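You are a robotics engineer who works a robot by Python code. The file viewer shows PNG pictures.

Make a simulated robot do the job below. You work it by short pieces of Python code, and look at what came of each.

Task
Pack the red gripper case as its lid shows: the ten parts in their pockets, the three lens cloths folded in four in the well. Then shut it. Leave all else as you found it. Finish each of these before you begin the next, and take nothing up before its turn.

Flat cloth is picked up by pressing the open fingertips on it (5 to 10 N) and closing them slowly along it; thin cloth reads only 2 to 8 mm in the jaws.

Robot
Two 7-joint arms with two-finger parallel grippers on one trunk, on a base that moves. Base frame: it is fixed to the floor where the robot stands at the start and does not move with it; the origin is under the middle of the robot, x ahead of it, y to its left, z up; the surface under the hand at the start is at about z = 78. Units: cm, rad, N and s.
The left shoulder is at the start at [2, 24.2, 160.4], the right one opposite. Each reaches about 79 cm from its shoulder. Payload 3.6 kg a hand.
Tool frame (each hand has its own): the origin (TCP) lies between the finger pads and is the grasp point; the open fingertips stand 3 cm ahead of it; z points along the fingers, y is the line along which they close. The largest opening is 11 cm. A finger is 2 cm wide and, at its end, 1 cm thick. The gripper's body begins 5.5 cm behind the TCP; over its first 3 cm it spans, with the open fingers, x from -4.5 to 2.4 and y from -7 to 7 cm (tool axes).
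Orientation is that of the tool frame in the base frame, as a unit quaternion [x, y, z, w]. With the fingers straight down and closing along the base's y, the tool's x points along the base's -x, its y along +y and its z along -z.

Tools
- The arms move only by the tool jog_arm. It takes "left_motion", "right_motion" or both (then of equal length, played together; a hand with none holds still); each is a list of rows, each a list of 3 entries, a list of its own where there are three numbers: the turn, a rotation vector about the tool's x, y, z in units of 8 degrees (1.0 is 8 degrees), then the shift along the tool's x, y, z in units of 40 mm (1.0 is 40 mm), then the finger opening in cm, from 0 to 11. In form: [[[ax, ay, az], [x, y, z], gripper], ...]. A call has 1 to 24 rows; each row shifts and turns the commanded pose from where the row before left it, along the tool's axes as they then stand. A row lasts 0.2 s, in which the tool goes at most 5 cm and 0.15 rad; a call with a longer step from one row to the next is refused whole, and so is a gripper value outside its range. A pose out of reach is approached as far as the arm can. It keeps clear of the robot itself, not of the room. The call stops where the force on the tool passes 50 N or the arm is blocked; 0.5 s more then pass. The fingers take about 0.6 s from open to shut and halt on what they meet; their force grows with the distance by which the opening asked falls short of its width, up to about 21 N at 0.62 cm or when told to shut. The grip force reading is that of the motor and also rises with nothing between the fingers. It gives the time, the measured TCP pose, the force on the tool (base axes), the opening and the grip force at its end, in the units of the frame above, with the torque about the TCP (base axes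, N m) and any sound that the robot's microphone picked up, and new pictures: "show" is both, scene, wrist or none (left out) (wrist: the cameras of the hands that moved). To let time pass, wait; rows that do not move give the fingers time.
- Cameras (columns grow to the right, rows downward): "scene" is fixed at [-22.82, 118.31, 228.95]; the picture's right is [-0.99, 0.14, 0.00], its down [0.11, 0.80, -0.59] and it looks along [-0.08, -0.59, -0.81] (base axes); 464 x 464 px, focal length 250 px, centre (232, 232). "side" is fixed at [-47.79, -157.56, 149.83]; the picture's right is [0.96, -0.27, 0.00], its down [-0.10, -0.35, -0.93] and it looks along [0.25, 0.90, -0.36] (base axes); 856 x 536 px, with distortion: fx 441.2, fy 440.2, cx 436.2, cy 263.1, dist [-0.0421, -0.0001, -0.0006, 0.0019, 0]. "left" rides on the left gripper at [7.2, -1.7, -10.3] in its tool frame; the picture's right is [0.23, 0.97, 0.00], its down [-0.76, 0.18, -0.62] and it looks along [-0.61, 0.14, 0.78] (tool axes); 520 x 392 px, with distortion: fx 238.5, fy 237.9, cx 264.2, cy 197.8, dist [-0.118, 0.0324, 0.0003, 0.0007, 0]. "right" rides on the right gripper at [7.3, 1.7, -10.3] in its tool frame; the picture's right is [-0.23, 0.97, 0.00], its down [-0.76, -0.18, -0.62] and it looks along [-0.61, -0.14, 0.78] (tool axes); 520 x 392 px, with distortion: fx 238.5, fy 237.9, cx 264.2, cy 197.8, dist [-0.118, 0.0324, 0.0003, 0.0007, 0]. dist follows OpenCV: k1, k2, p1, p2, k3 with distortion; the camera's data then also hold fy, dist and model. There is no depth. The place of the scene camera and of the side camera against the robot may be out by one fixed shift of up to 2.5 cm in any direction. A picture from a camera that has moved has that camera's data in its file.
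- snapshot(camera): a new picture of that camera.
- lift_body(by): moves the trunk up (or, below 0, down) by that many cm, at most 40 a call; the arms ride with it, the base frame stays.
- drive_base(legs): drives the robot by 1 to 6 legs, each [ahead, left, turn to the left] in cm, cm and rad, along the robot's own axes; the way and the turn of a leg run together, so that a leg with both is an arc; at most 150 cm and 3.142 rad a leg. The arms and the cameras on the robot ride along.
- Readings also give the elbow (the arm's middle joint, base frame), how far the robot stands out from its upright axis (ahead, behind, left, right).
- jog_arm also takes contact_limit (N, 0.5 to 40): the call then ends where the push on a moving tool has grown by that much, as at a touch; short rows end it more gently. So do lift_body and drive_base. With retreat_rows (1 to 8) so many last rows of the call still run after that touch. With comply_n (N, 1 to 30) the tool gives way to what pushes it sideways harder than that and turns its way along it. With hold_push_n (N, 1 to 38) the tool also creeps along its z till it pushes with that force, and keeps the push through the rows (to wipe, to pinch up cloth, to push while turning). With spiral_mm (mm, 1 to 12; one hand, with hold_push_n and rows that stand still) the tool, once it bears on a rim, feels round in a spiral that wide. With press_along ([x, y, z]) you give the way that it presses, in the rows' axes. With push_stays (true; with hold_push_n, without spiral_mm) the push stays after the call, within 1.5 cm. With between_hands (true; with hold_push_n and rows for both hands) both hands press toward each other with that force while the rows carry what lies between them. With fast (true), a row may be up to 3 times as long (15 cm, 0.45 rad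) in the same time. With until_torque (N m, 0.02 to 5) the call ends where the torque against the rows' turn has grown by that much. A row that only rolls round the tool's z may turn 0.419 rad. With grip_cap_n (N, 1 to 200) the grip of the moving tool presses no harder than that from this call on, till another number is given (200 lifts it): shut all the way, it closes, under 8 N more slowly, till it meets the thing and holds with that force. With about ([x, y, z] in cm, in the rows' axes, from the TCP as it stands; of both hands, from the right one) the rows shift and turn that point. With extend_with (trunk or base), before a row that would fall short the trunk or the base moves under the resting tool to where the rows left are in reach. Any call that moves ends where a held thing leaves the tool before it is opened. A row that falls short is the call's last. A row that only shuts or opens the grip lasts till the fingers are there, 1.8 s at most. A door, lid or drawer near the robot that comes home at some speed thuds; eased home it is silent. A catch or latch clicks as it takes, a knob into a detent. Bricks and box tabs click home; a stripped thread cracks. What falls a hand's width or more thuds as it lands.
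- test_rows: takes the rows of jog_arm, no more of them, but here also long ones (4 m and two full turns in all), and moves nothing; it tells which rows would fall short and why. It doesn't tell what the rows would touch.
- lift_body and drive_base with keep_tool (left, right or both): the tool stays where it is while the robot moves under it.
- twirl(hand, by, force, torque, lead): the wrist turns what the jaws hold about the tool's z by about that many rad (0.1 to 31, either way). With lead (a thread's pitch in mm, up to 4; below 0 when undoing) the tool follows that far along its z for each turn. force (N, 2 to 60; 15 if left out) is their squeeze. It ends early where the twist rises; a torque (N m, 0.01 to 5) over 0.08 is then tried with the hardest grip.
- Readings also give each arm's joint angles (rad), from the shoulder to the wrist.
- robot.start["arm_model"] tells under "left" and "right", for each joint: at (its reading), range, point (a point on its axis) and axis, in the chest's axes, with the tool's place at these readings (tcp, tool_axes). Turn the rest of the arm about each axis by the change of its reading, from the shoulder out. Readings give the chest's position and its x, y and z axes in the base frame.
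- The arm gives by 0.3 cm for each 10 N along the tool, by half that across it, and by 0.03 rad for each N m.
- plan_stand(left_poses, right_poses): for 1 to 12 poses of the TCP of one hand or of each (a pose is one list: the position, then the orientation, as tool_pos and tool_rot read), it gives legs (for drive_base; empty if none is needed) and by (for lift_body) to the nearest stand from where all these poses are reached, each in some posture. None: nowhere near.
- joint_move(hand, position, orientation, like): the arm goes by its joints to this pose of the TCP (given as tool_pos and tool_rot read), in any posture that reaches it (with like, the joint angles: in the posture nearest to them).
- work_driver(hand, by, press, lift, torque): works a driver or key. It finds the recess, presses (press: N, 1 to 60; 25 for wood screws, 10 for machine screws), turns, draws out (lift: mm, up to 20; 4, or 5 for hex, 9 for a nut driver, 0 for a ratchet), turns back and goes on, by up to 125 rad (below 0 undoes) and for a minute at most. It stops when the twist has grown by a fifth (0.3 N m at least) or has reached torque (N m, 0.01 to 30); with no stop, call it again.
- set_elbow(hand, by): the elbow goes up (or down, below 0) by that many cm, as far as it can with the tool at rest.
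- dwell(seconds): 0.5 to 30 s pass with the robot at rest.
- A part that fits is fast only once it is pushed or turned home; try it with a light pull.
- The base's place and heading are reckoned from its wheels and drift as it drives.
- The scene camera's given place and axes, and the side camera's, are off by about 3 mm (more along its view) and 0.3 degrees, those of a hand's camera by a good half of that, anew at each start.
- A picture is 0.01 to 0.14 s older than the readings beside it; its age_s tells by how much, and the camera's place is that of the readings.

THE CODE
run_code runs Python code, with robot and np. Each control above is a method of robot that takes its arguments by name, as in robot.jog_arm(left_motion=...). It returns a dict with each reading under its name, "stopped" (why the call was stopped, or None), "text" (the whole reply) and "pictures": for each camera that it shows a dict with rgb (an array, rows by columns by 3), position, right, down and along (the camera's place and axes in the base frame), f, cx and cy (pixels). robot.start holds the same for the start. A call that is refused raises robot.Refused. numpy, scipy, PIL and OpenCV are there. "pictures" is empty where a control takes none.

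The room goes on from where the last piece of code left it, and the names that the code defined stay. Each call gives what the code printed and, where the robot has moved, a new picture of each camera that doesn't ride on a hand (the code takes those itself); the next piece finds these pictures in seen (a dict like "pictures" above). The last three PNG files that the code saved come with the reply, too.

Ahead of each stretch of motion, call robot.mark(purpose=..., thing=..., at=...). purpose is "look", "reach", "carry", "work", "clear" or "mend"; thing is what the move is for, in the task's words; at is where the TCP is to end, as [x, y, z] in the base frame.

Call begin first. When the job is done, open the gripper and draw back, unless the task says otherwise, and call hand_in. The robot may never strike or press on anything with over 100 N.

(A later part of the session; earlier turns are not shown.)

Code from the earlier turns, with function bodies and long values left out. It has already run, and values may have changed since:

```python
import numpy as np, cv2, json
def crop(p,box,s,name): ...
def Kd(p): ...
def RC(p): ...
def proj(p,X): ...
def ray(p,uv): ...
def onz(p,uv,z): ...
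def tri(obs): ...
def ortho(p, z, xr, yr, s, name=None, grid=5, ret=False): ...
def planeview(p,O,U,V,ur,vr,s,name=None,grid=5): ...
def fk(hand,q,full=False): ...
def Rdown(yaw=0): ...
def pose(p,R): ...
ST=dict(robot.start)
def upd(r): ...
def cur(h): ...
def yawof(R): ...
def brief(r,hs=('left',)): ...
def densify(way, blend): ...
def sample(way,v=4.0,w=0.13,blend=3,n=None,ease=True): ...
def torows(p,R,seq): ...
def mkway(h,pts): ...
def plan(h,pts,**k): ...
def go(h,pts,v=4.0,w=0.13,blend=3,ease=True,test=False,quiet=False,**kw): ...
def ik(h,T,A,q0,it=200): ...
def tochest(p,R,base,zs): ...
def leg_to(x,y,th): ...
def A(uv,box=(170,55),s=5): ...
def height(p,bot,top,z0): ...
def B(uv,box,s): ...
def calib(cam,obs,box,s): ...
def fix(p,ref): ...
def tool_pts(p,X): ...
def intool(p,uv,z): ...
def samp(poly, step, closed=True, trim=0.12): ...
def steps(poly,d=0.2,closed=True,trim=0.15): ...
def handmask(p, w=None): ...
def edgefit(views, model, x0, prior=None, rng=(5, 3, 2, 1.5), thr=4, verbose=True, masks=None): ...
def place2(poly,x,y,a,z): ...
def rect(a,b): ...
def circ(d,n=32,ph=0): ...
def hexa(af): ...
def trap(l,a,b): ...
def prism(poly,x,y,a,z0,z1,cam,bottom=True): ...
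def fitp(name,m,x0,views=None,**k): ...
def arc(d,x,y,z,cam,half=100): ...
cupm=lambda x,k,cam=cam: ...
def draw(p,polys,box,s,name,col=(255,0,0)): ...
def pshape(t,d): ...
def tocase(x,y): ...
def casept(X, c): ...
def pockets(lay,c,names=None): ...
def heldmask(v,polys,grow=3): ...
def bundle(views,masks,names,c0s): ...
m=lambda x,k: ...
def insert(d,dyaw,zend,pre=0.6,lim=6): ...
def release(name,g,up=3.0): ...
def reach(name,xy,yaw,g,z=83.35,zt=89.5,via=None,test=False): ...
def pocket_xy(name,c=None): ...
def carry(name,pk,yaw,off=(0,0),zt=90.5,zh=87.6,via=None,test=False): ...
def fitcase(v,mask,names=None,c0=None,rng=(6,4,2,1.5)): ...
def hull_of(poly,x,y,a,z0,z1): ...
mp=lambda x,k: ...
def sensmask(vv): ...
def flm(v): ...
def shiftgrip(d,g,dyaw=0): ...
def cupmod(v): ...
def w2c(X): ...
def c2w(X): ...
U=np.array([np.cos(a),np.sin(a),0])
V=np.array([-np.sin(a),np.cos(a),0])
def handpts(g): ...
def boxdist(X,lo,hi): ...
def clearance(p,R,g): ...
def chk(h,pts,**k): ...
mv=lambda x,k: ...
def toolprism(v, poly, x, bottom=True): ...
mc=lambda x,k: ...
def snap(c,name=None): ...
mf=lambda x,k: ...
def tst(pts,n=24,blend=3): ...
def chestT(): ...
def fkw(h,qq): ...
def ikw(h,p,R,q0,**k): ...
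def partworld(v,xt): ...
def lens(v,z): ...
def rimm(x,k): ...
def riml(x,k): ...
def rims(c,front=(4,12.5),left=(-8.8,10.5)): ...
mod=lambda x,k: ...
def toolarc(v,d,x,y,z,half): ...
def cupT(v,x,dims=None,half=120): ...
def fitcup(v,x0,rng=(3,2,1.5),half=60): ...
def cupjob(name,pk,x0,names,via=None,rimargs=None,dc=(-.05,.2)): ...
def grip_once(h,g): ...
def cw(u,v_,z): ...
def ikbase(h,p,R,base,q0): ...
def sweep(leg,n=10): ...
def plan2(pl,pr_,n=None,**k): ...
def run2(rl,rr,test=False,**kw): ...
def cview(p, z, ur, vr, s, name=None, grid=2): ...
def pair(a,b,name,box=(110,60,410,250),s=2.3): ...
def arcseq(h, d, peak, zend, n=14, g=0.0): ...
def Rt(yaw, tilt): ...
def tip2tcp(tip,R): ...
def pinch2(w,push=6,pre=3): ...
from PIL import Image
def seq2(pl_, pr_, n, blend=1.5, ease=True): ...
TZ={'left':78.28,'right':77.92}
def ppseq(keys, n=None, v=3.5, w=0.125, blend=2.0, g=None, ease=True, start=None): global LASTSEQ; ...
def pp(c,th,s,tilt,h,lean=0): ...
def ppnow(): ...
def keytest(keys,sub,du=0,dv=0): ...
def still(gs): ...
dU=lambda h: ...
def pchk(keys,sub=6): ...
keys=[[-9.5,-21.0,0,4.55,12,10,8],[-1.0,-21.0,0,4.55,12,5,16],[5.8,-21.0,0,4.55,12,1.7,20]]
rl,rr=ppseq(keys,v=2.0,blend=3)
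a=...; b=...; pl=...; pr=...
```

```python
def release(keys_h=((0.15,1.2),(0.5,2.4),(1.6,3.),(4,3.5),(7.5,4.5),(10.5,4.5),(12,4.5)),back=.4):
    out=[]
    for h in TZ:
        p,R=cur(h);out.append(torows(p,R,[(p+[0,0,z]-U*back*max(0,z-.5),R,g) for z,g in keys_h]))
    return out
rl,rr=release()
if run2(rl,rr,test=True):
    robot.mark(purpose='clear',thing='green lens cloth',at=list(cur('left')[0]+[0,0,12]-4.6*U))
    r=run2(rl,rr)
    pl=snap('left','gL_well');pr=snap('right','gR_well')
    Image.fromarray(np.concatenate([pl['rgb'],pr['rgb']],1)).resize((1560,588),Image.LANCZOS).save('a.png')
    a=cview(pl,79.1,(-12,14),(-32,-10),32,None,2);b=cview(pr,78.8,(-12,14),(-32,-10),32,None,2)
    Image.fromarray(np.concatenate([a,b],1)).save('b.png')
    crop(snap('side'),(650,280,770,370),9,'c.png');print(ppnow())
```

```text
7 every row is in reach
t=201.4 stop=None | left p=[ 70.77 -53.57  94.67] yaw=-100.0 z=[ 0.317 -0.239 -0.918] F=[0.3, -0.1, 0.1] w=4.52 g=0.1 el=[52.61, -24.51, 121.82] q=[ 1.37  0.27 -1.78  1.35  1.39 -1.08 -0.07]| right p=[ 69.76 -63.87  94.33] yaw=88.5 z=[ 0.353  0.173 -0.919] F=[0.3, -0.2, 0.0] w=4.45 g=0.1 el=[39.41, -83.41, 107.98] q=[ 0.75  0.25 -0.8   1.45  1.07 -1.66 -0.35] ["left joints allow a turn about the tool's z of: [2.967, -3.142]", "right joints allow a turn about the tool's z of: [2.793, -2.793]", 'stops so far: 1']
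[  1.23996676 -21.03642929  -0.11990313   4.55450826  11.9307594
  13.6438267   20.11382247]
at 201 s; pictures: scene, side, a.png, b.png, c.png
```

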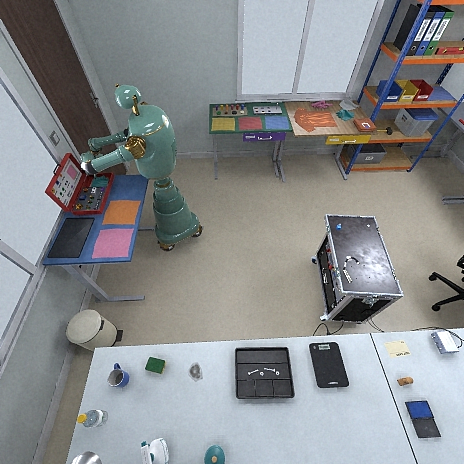

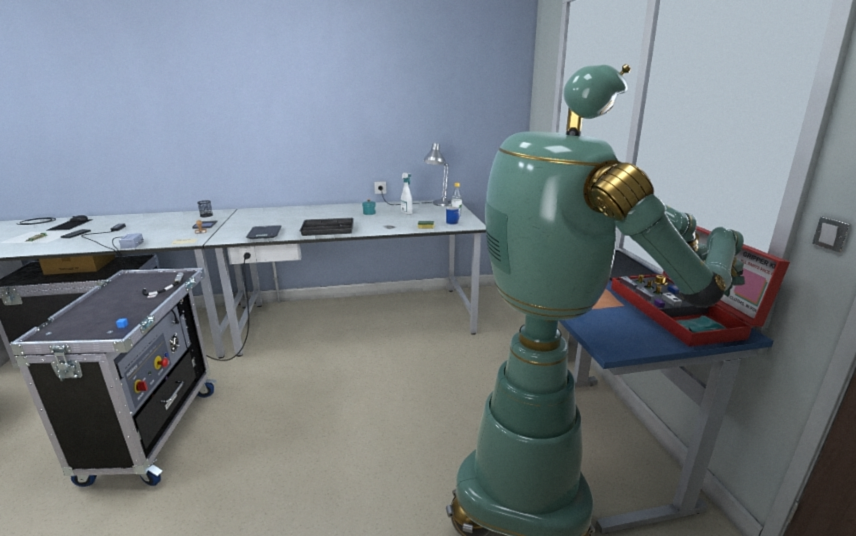

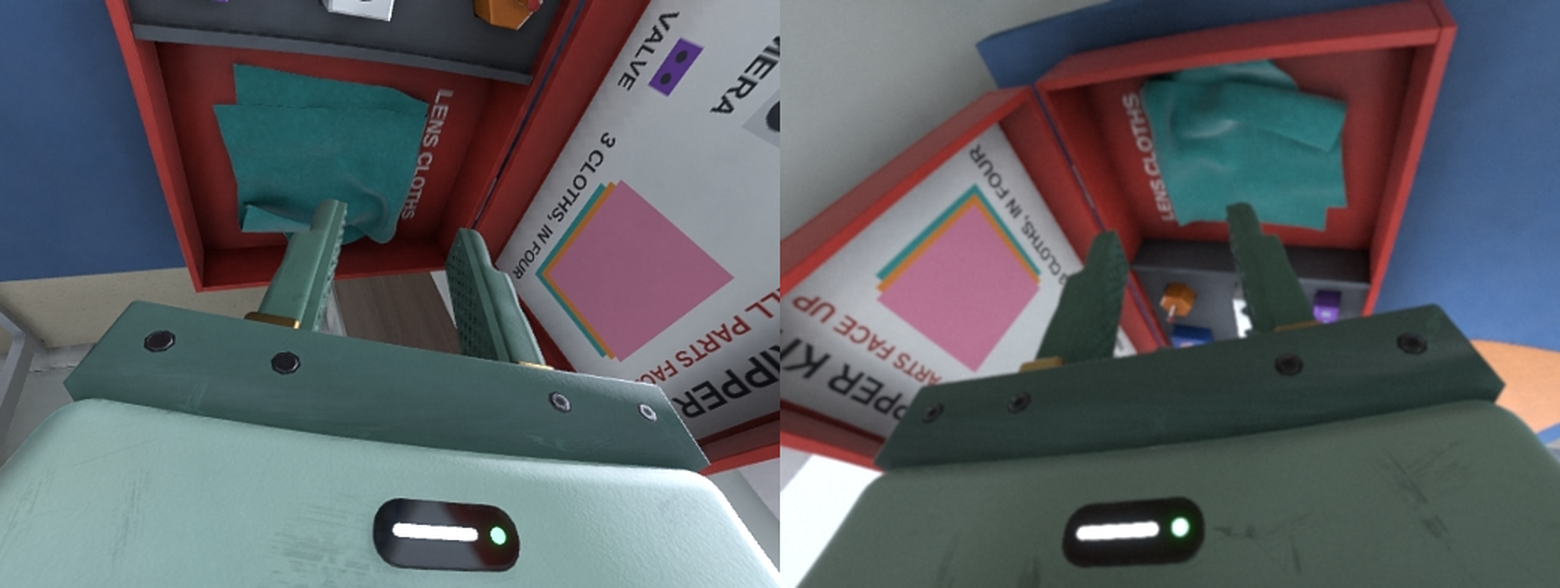

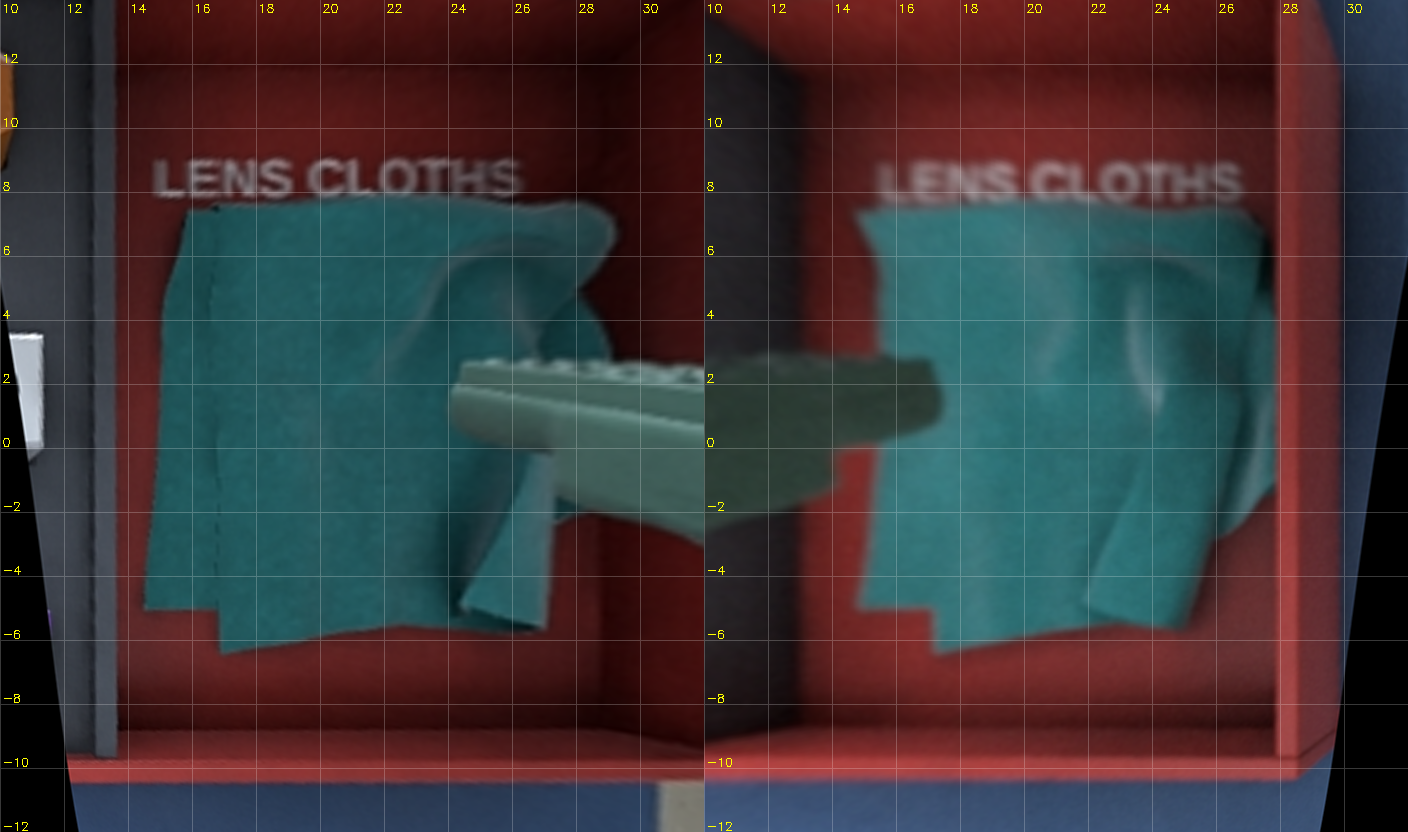

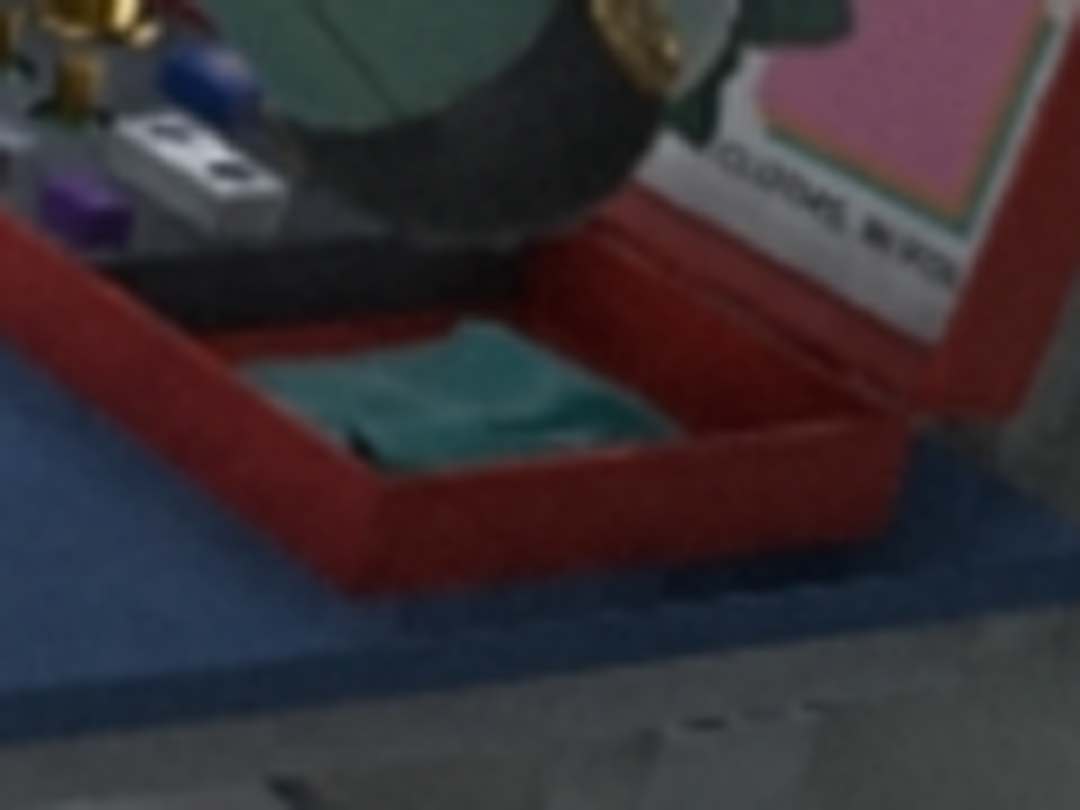

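```python
Rs=Rt(90,3)
pS=tip2tcp(cw(-1.6,-20.2,77.92+1.3),Rs)
Rl0=Rt(-90,0)
pl_=[(tip2tcp(cw(-6,-12,78.28+14),Rt(-90,6)),Rt(-90,6),4.5),(tip2tcp(cw(-13,-9,78.28+13),Rl0),Rl0,4.5),(tip2tcp(cw(-17,-8,78.28+12),Rl0),Rl0,4.5)]
pr_=[(tip2tcp(cw(-0.5,-24,77.92+11),Rs),Rt(90,7),4.5),(pS+[0,0,3.5],Rs,4.5),(pS,Rs,4.5)]
rl,rr=seq2(pl_,pr_,11,blend=2)
pE=tip2tcp(cw(-1.6,-26.6,77.92+1.3),Rs)
ok=run2(rl,rr,test=True);go('right',[(pS+[0,0,3],Rs),(pS,Rs),(pE,Rs)],test=True)
print(max(np.linalg.norm(x[1])*4 for x in rl+rr),max(np.linalg.norm(x[0])*np.radians(8) for x in rl+rr))
if ok:
    robot.mark(purpose='reach',thing='green lens cloth: smooth the curled edge',at=list(pS))
    r=run2(rl,rr)
    pr=snap('right');pl=snap('left')
    Image.fromarray(np.concatenate([pl['rgb'],pr['rgb']],1)).resize((1560,588),Image.LANCZOS).save('a.png')
    cview(pl,79.1,(-12,14),(-32,-10),32,'b.png',2)
```

```text
11 every row is in reach
7 rows: right hand would fall short: row 4 (row 4: the arm would meet the other arm; short by 2.0 cm and 0.052 rad; another posture of the arm reaches the last pose; with extend_with the robot looks for a place from which the rows are in reach)
2.48126226577964 0.0828036351694015
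t=204.3 stop=None | left p=[ 54.43 -44.1   93.36] yaw=-95.4 z=[-0.007 -0.001 -1.   ] F=[0.2, -0.3, 0.3] w=4.52 g=0.0 el=[51.89, -18.01, 124.61] q=[ 1.47  0.48 -1.98  1.88  1.66 -1.37  0.3 ]| right p=[ 68.55 -57.81  82.18] yaw=84.9 z=[ 0.007  0.055 -0.998] F=[0.2, 0.2, 0.1] w=4.45 g=0.1 el=[44.19, -69.0, 113.4] q=[ 0.97 -0.22 -0.92  0.38  1.07 -1.41 -0.64] ["left joints allow a turn about the tool's z of: [3.316, -2.618]", "right joints allow a turn about the tool's z of: [3.665, -2.269]", 'stops so far: 1']
at 204 s; pictures: scene, side, a.png, b.png
```

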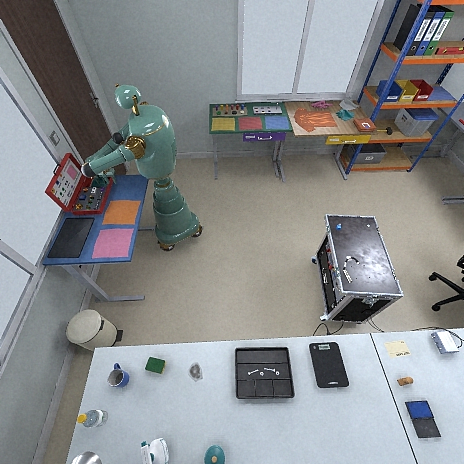

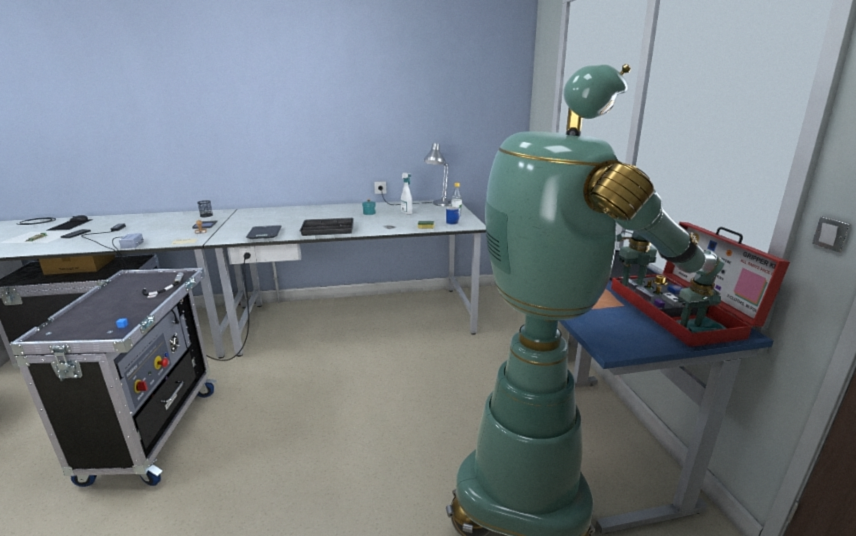

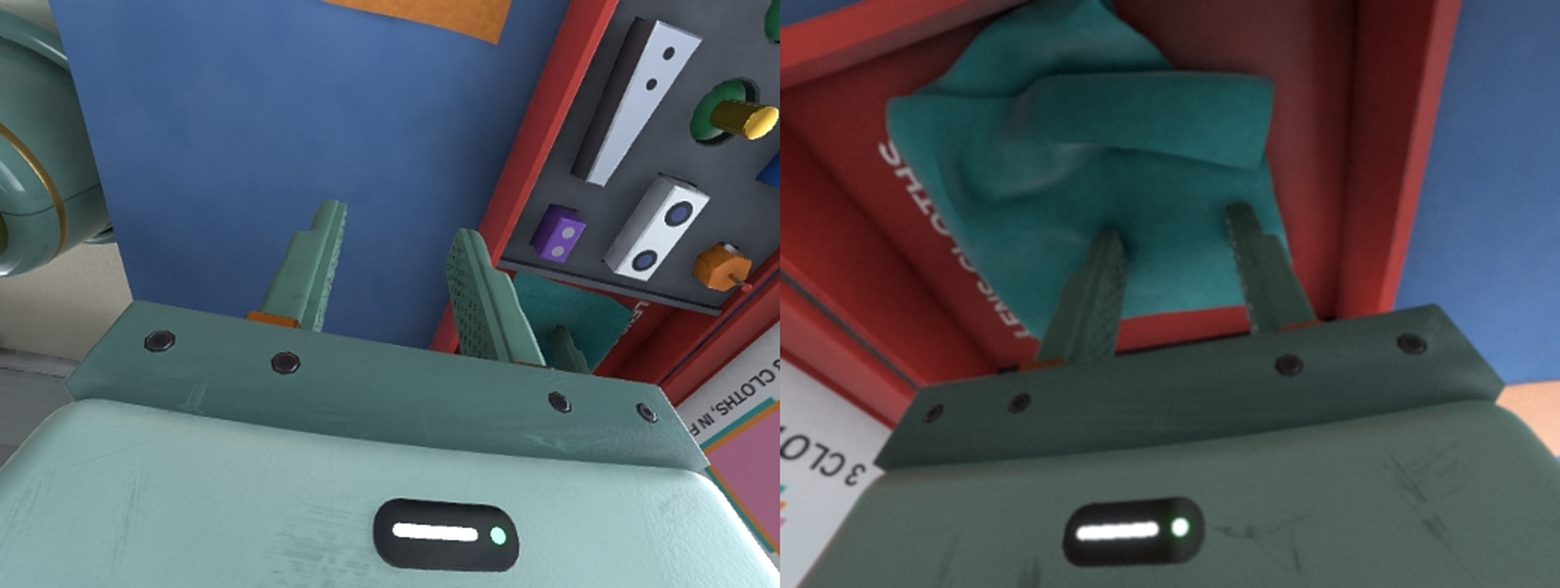

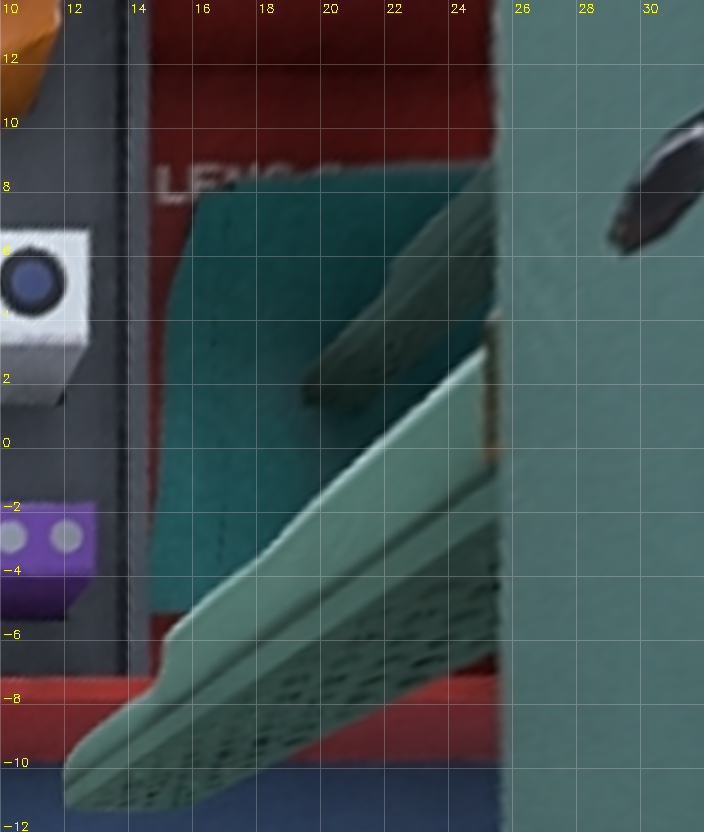

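```python
pE=tip2tcp(cw(-1.6,-26.5,77.92+1.3),Rs);pU=tip2tcp(cw(-2.5,-25.5,77.92+8),Rs)
pts=[(pE,Rs),(pE+[0,0,2.5],Rs),(pU,Rs)]
go('right',pts,v=1.5,blend=.6,test=True)
robot.mark(purpose='work',thing='green lens cloth: smooth the curled edge',at=list(pE))
go('right',pts,v=1.5,blend=.6)
pr=snap('right');pl=snap('left')
Image.fromarray(np.concatenate([pl['rgb'],pr['rgb']],1)).resize((1560,588),Image.LANCZOS).save('a.png')
cview(pr,78.8,(-12,14),(-32,-10),32,'b.png',2);crop(snap('side'),(650,280,770,370),9,'c.png')
```

```text
11 rows: every row is in reach
t=206.8 stop=None | right p=[ 67.09 -63.    88.95] yaw=84.4 z=[ 0.009  0.046 -0.999] F=[0.3, -0.1, 0.2] w=4.45 g=0.1 el=[41.8, -78.3, 109.3] q=[ 0.83  0.09 -0.83  1.09  1.24 -1.92 -0.27] ["right joints allow a turn about the tool's z of: [3.491, -2.793]", 'stops so far: 1']
at 207 s; pictures: scene, side, a.png, b.png, c.png
```

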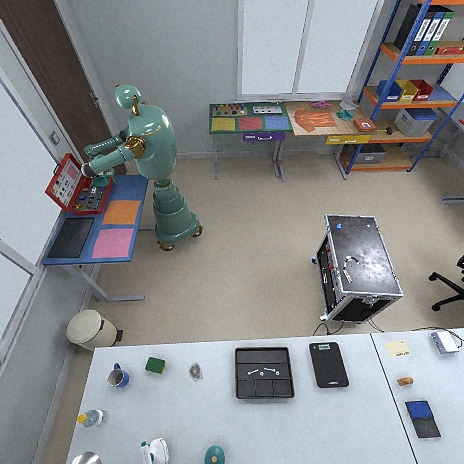

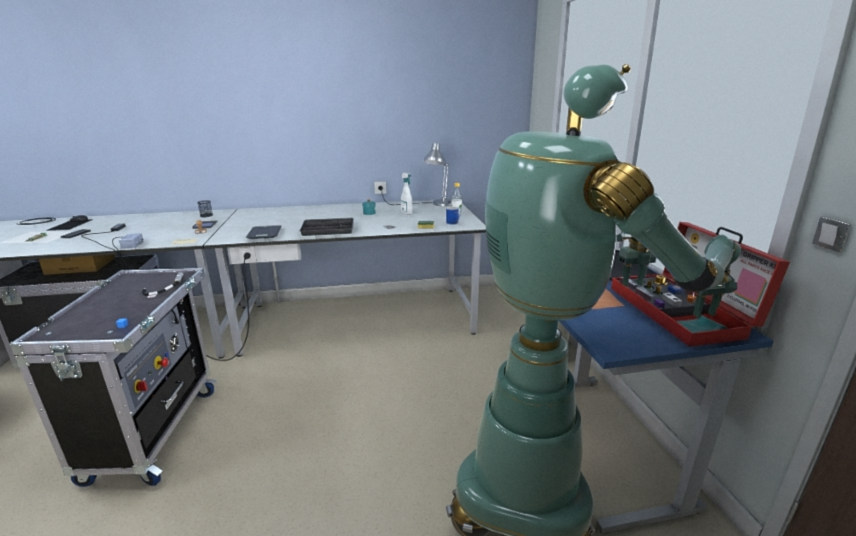

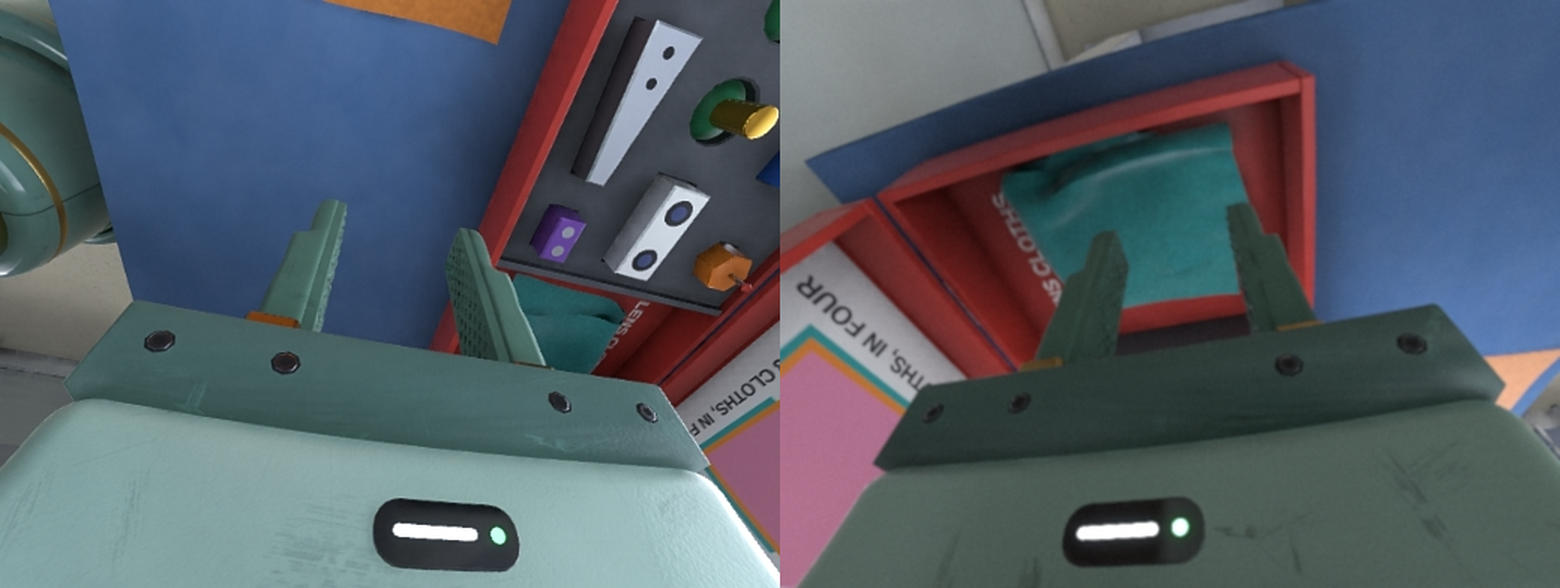

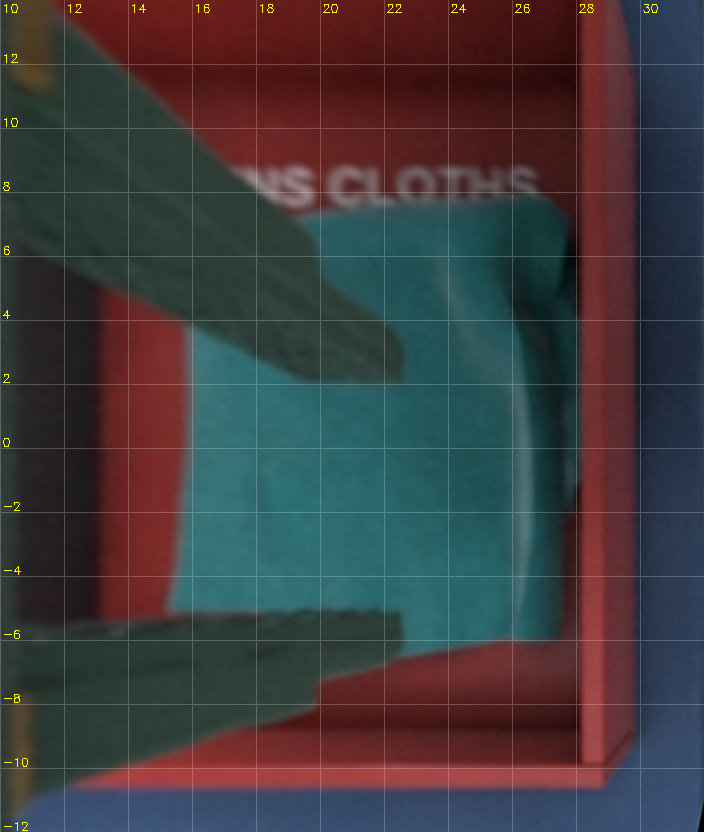

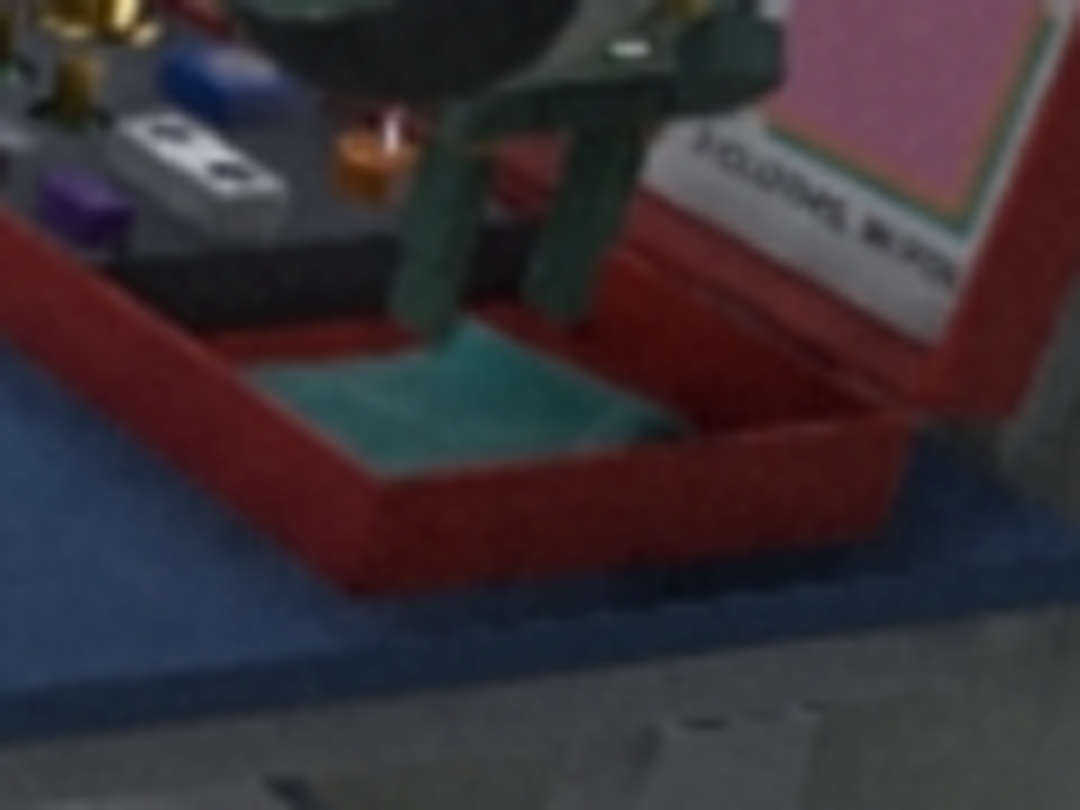

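```python
cview(pl,79.1,(-12,14),(-32,-10),32,'a.png',2)
Rr0=Rt(90,0);pB=tip2tcp(cw(-17,-30,77.92+12),Rr0)
robot.mark(purpose='clear',thing='green lens cloth',at=list(pB))
go('right',[(tip2tcp(cw(-7,-27.5,77.92+11.5),Rr0),Rr0,4.5),(pB,Rr0,4.5)],v=3.5)
pr=snap('right');pl=snap('left')
cview(pr,78.8,(-12,14),(-32,-10),32,'b.png',2);crop(pr,(0,60,260,260),4,'c.png')
```

```text
t=208.4 stop=None | right p=[ 52.28 -65.94  93.  ] yaw=84.3 z=[-0.001  0.004 -1.   ] F=[0.1, -0.1, 0.0] w=4.45 g=0.1 el=[34.09, -87.71, 105.79] q=[ 0.58  0.42 -0.91  1.91  1.58 -2.37  0.36] ["right joints allow a turn about the tool's z of: [2.618, -3.316]", 'stops so far: 1']
at 208 s; pictures: scene, side, a.png, b.png, c.png
```

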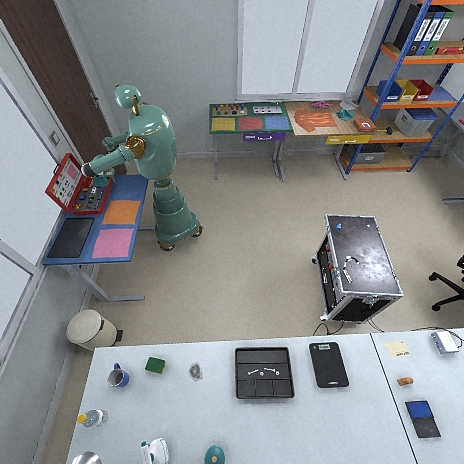

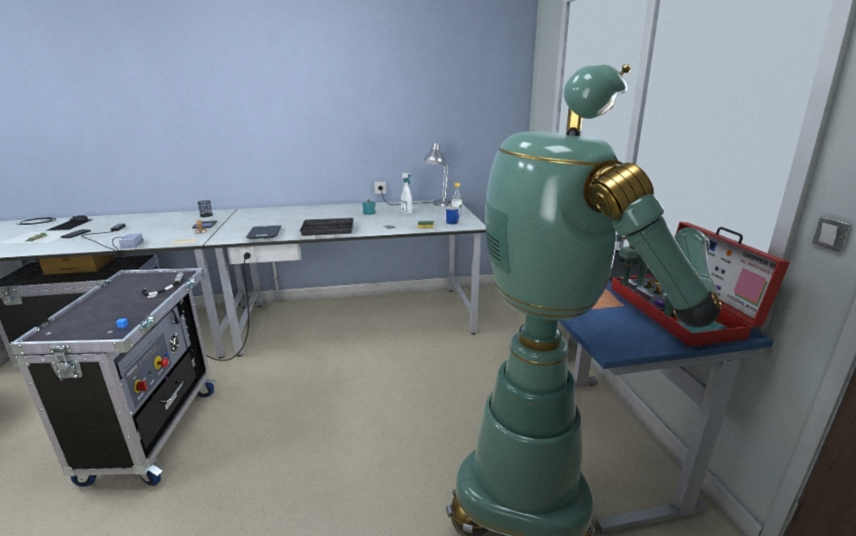

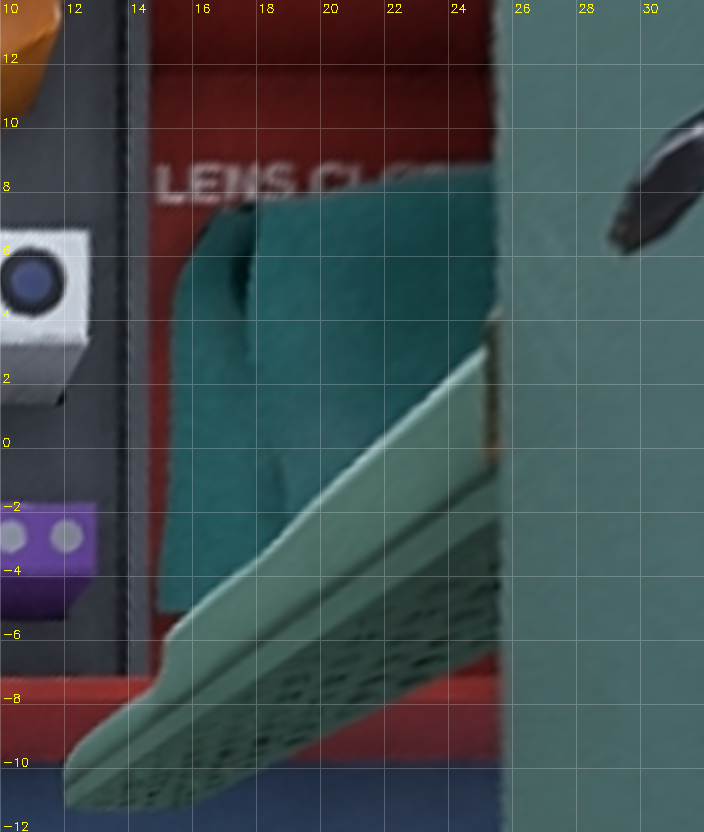

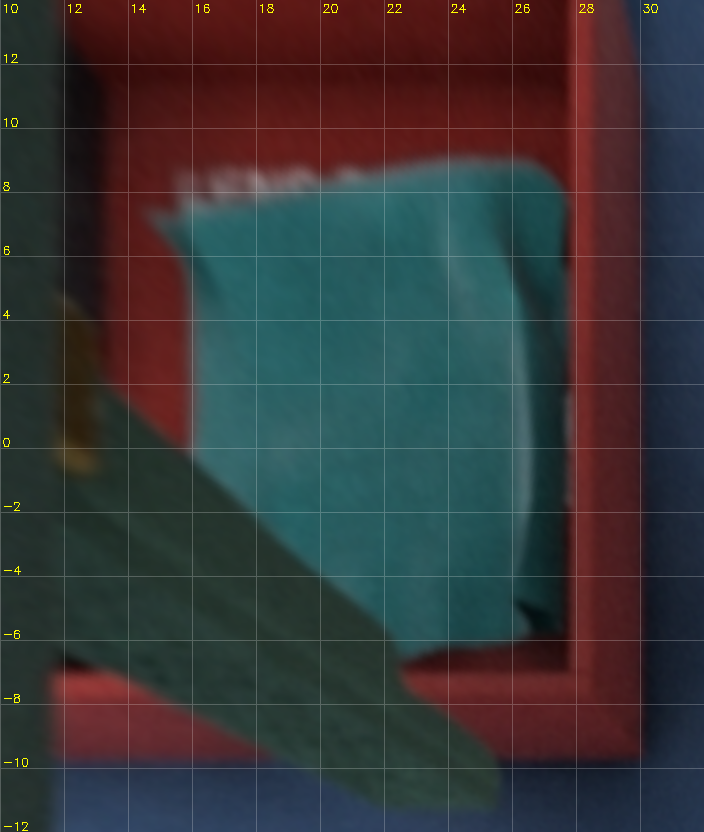

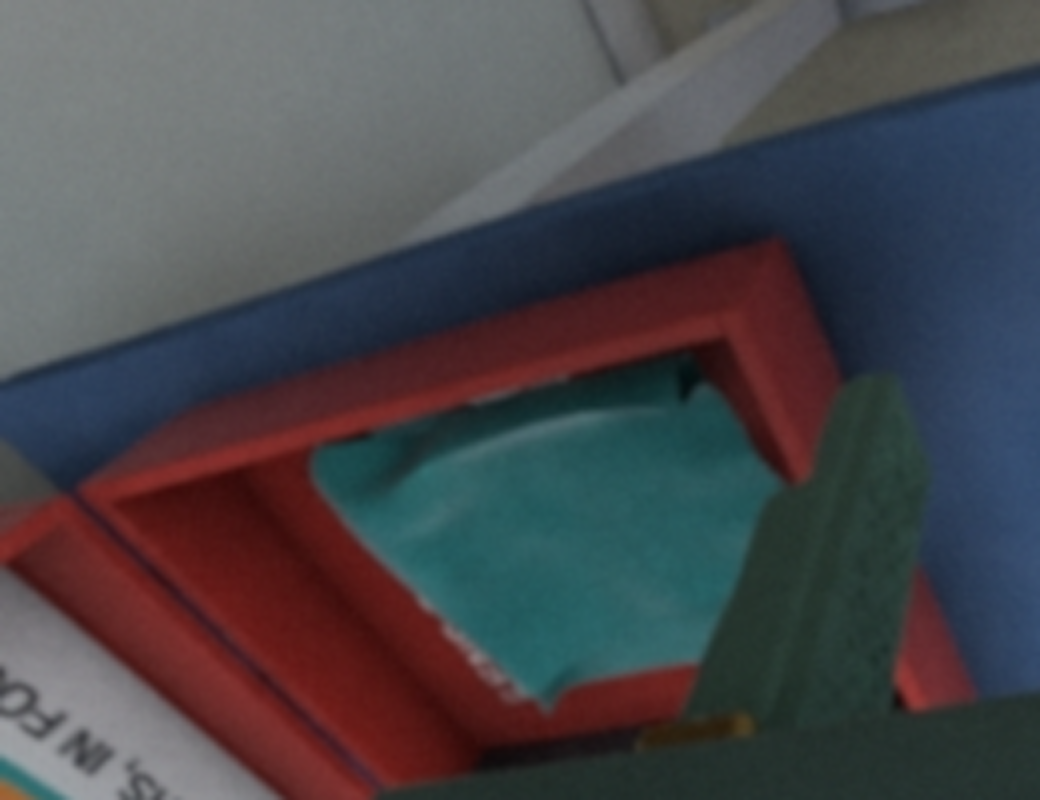

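```python
Rw=Rt(-90,18)
pH=tip2tcp(cw(-1.5,-20.3,78.28+4.5),Rw);pC=tip2tcp(cw(-1.5,-20.6,78.28+.6),Rw)
pts=[(tip2tcp(cw(-6,-17,78.28+10),Rt(-90,12)),Rt(-90,12),6),(pH,Rw,6)]
go('left',pts+[(pC,Rw,6)],test=True);chk('left',pts+[(pC,Rw,6)])
X=w2c(pC+2.8*V+handpts(6)@Rw.T);print(boxdist(X,np.array((-9,-11.5,78)),np.array((11,13,85.3))).min())
```

```text
9 rows: every row is in reach
lid 6.7 at [ 68.7 -57.2  81.7] wall 17.3
1.4771538783668068
at 208 s; pictures: scene, side
```

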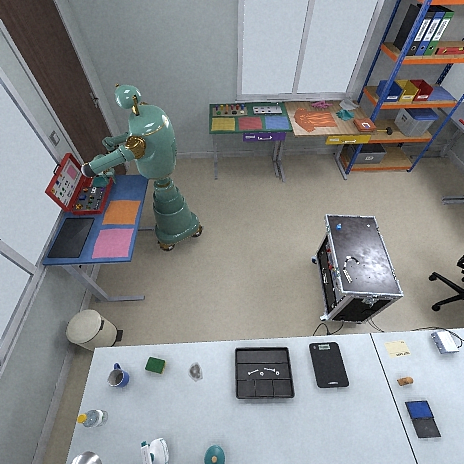

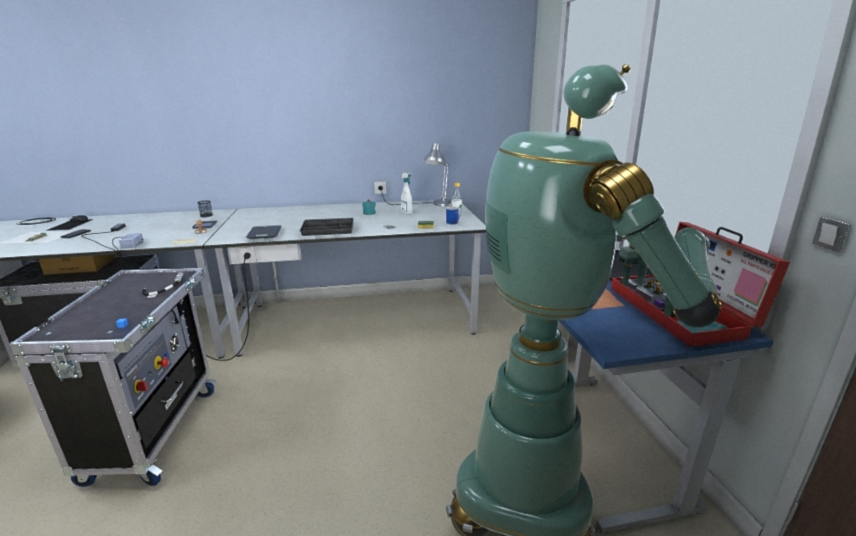

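```python
robot.mark(purpose='mend',thing='green lens cloth: even the layers',at=list(pC))
go('left',pts,v=3.2)
pl=snap('left')
cview(pl,79.1,(-12,14),(-32,-10),36,'b.png',1);crop(pl,(60,0,460,260),3,'c.png')
```

```text
t=210.6 stop=None | left p=[ 68.61 -57.01  85.65] yaw=-95.5 z=[-0.027 -0.308 -0.951] F=[0.0, -0.2, 0.4] w=5.85 g=0.1 el=[49.81, -33.2, 115.69] q=[ 1.15 -0.01 -1.63  0.69  1.86 -1.13 -0.63] ["left joints allow a turn about the tool's z of: [2.269, -3.84]", 'stops so far: 1']
at 211 s; pictures: scene, side, b.png, c.png
```

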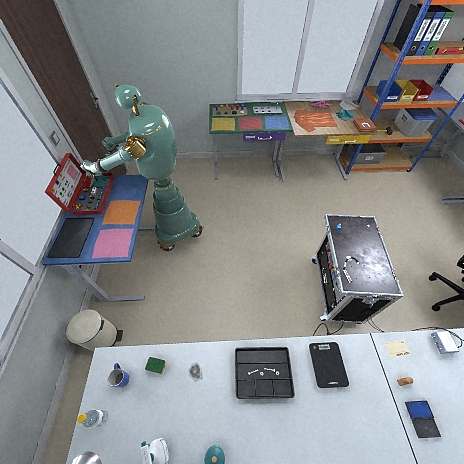

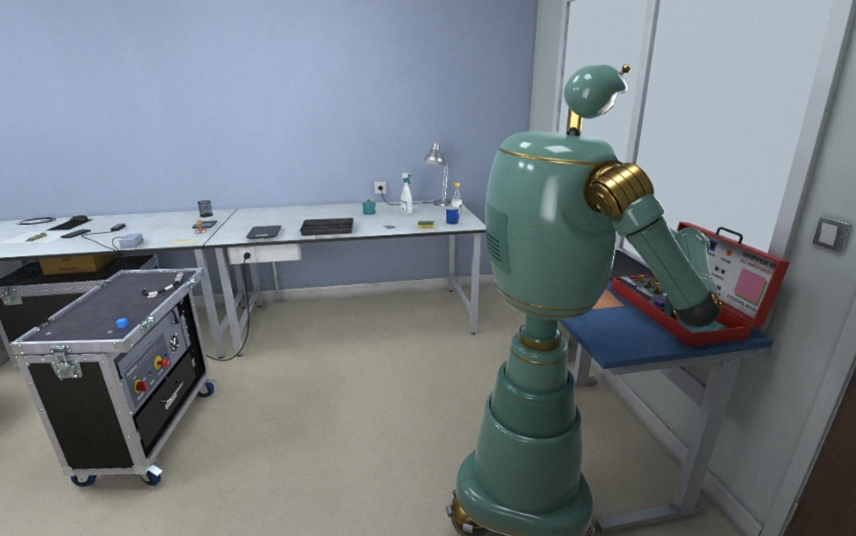

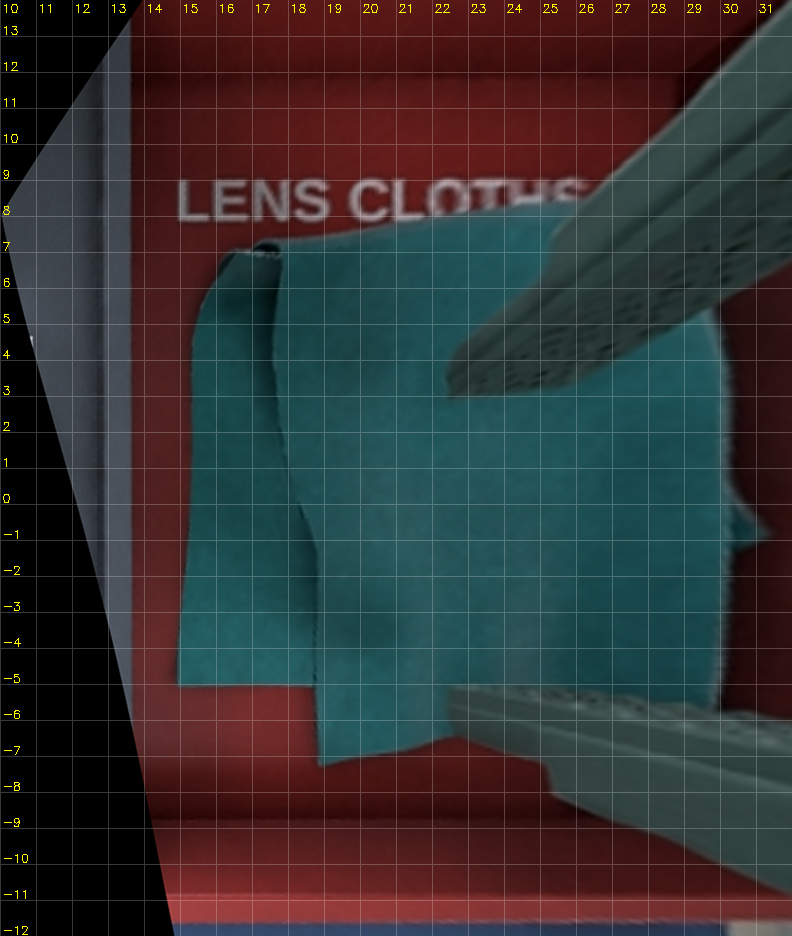

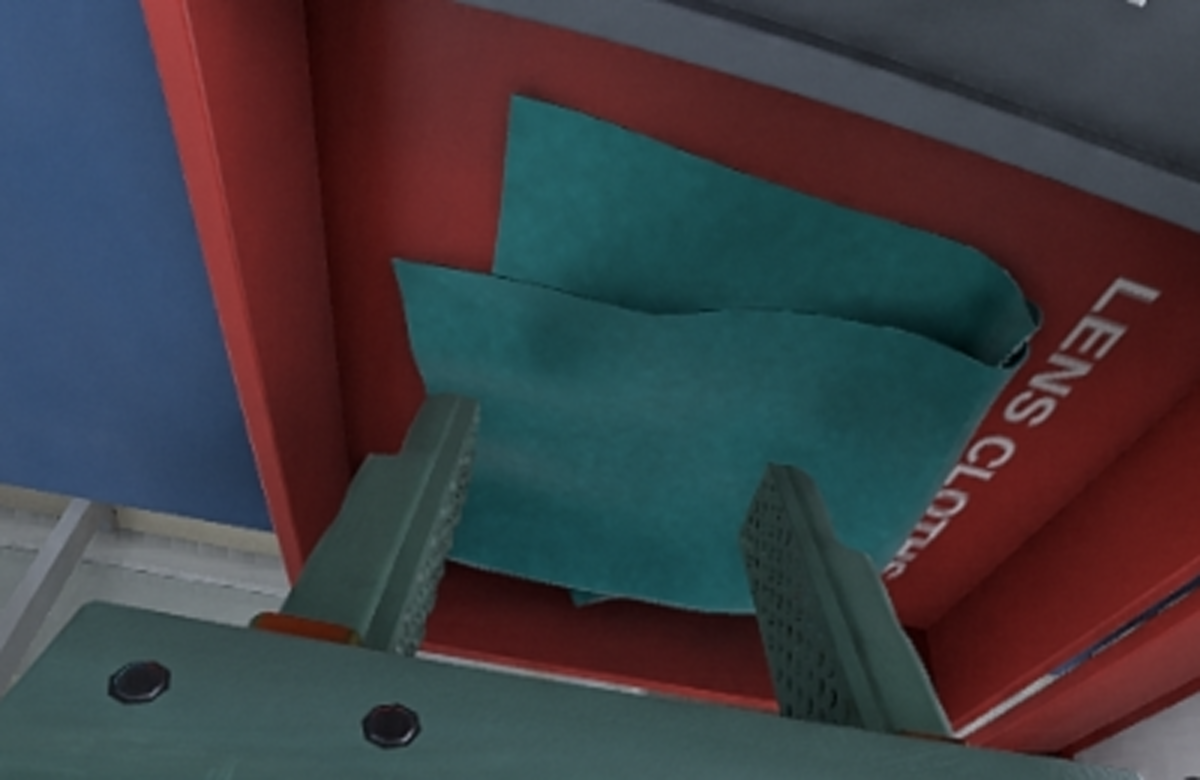

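```python
pC=tip2tcp(cw(-1.3,-21.2,79.55),Rw)
go('left',[(pC+[0,0,1],Rw,6),(pC,Rw,6)],v=1.6,blend=.7)
r=upd(robot.jog_arm(left_motion=still([6]*4),hold_push_n=3));brief(r)
if ST['left_contact_force'][2]<1.2: r=upd(robot.jog_arm(left_motion=still([6]*4),hold_push_n=3));brief(r)
print(w2c(cur('left')[0]+3*cur('left')[1][:,2]))
if ST['left_contact_force'][2]>1.2:
    p,R=cur('left');d=.5*U+2.6*V
    r=upd(robot.jog_arm(left_motion=torows(p,R,[(p+d*x,R,6.) for x in(.12,.33,.55,.77,.93,1)]),hold_push_n=3));brief(r)
pl=snap('left');print(w2c(cur('left')[0]+3*cur('left')[1][:,2]))
cview(pl,79.1,(-12,14),(-32,-10),36,'b.png',1);crop(pl,(60,60,460,320),3,'c.png')
```

```text
t=212.9 stop=None | left p=[ 68.63 -57.63  82.39] yaw=-95.7 z=[-0.029 -0.309 -0.951] F=[0.1, -0.1, 0.5] w=5.85 g=0.1 el=[46.79, -40.01, 114.7] q=[ 1.02 -0.26 -0.97  0.21  1.37 -1.19 -0.94] ["left joints allow a turn about the tool's z of: [0.0, 0.0]", 'stops so far: 1']
t=213.6 stop=None | left p=[ 68.59 -57.63  82.31] yaw=-95.7 z=[-0.026 -0.309 -0.951] F=[0.8, -0.5, 2.3] w=5.85 g=0.2 el=[46.79, -40.01, 114.7] q=[ 1.01 -0.26 -0.97  0.21  1.36 -1.18 -0.95] ['left hand out of reach, approached as far as the arm can: row 3 (row 3: the arm is stretched; short by 0.0 cm and 0.0 rad)', "left joints allow a turn about the tool's z of: [0.0, 0.0]", 'stops so far: 1']
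[ -1.53134007 -21.04410546  79.45803408]
t=215.2 stop=None | left p=[ 69.3  -55.32  82.29] yaw=-95.8 z=[-0.027 -0.312 -0.95 ] F=[-0.4, -1.7, 7.5] w=5.85 g=0.0 el=[47.08, -36.58, 112.91] q=[ 0.96 -0.14 -0.97  0.4   1.36 -1.25 -0.87] ["left joints allow a turn about the tool's z of: [2.094, -3.84]", 'stops so far: 1']
[ -1.04838434 -18.6848329   79.44084248]
at 215 s; pictures: scene, side, b.png, c.png
```

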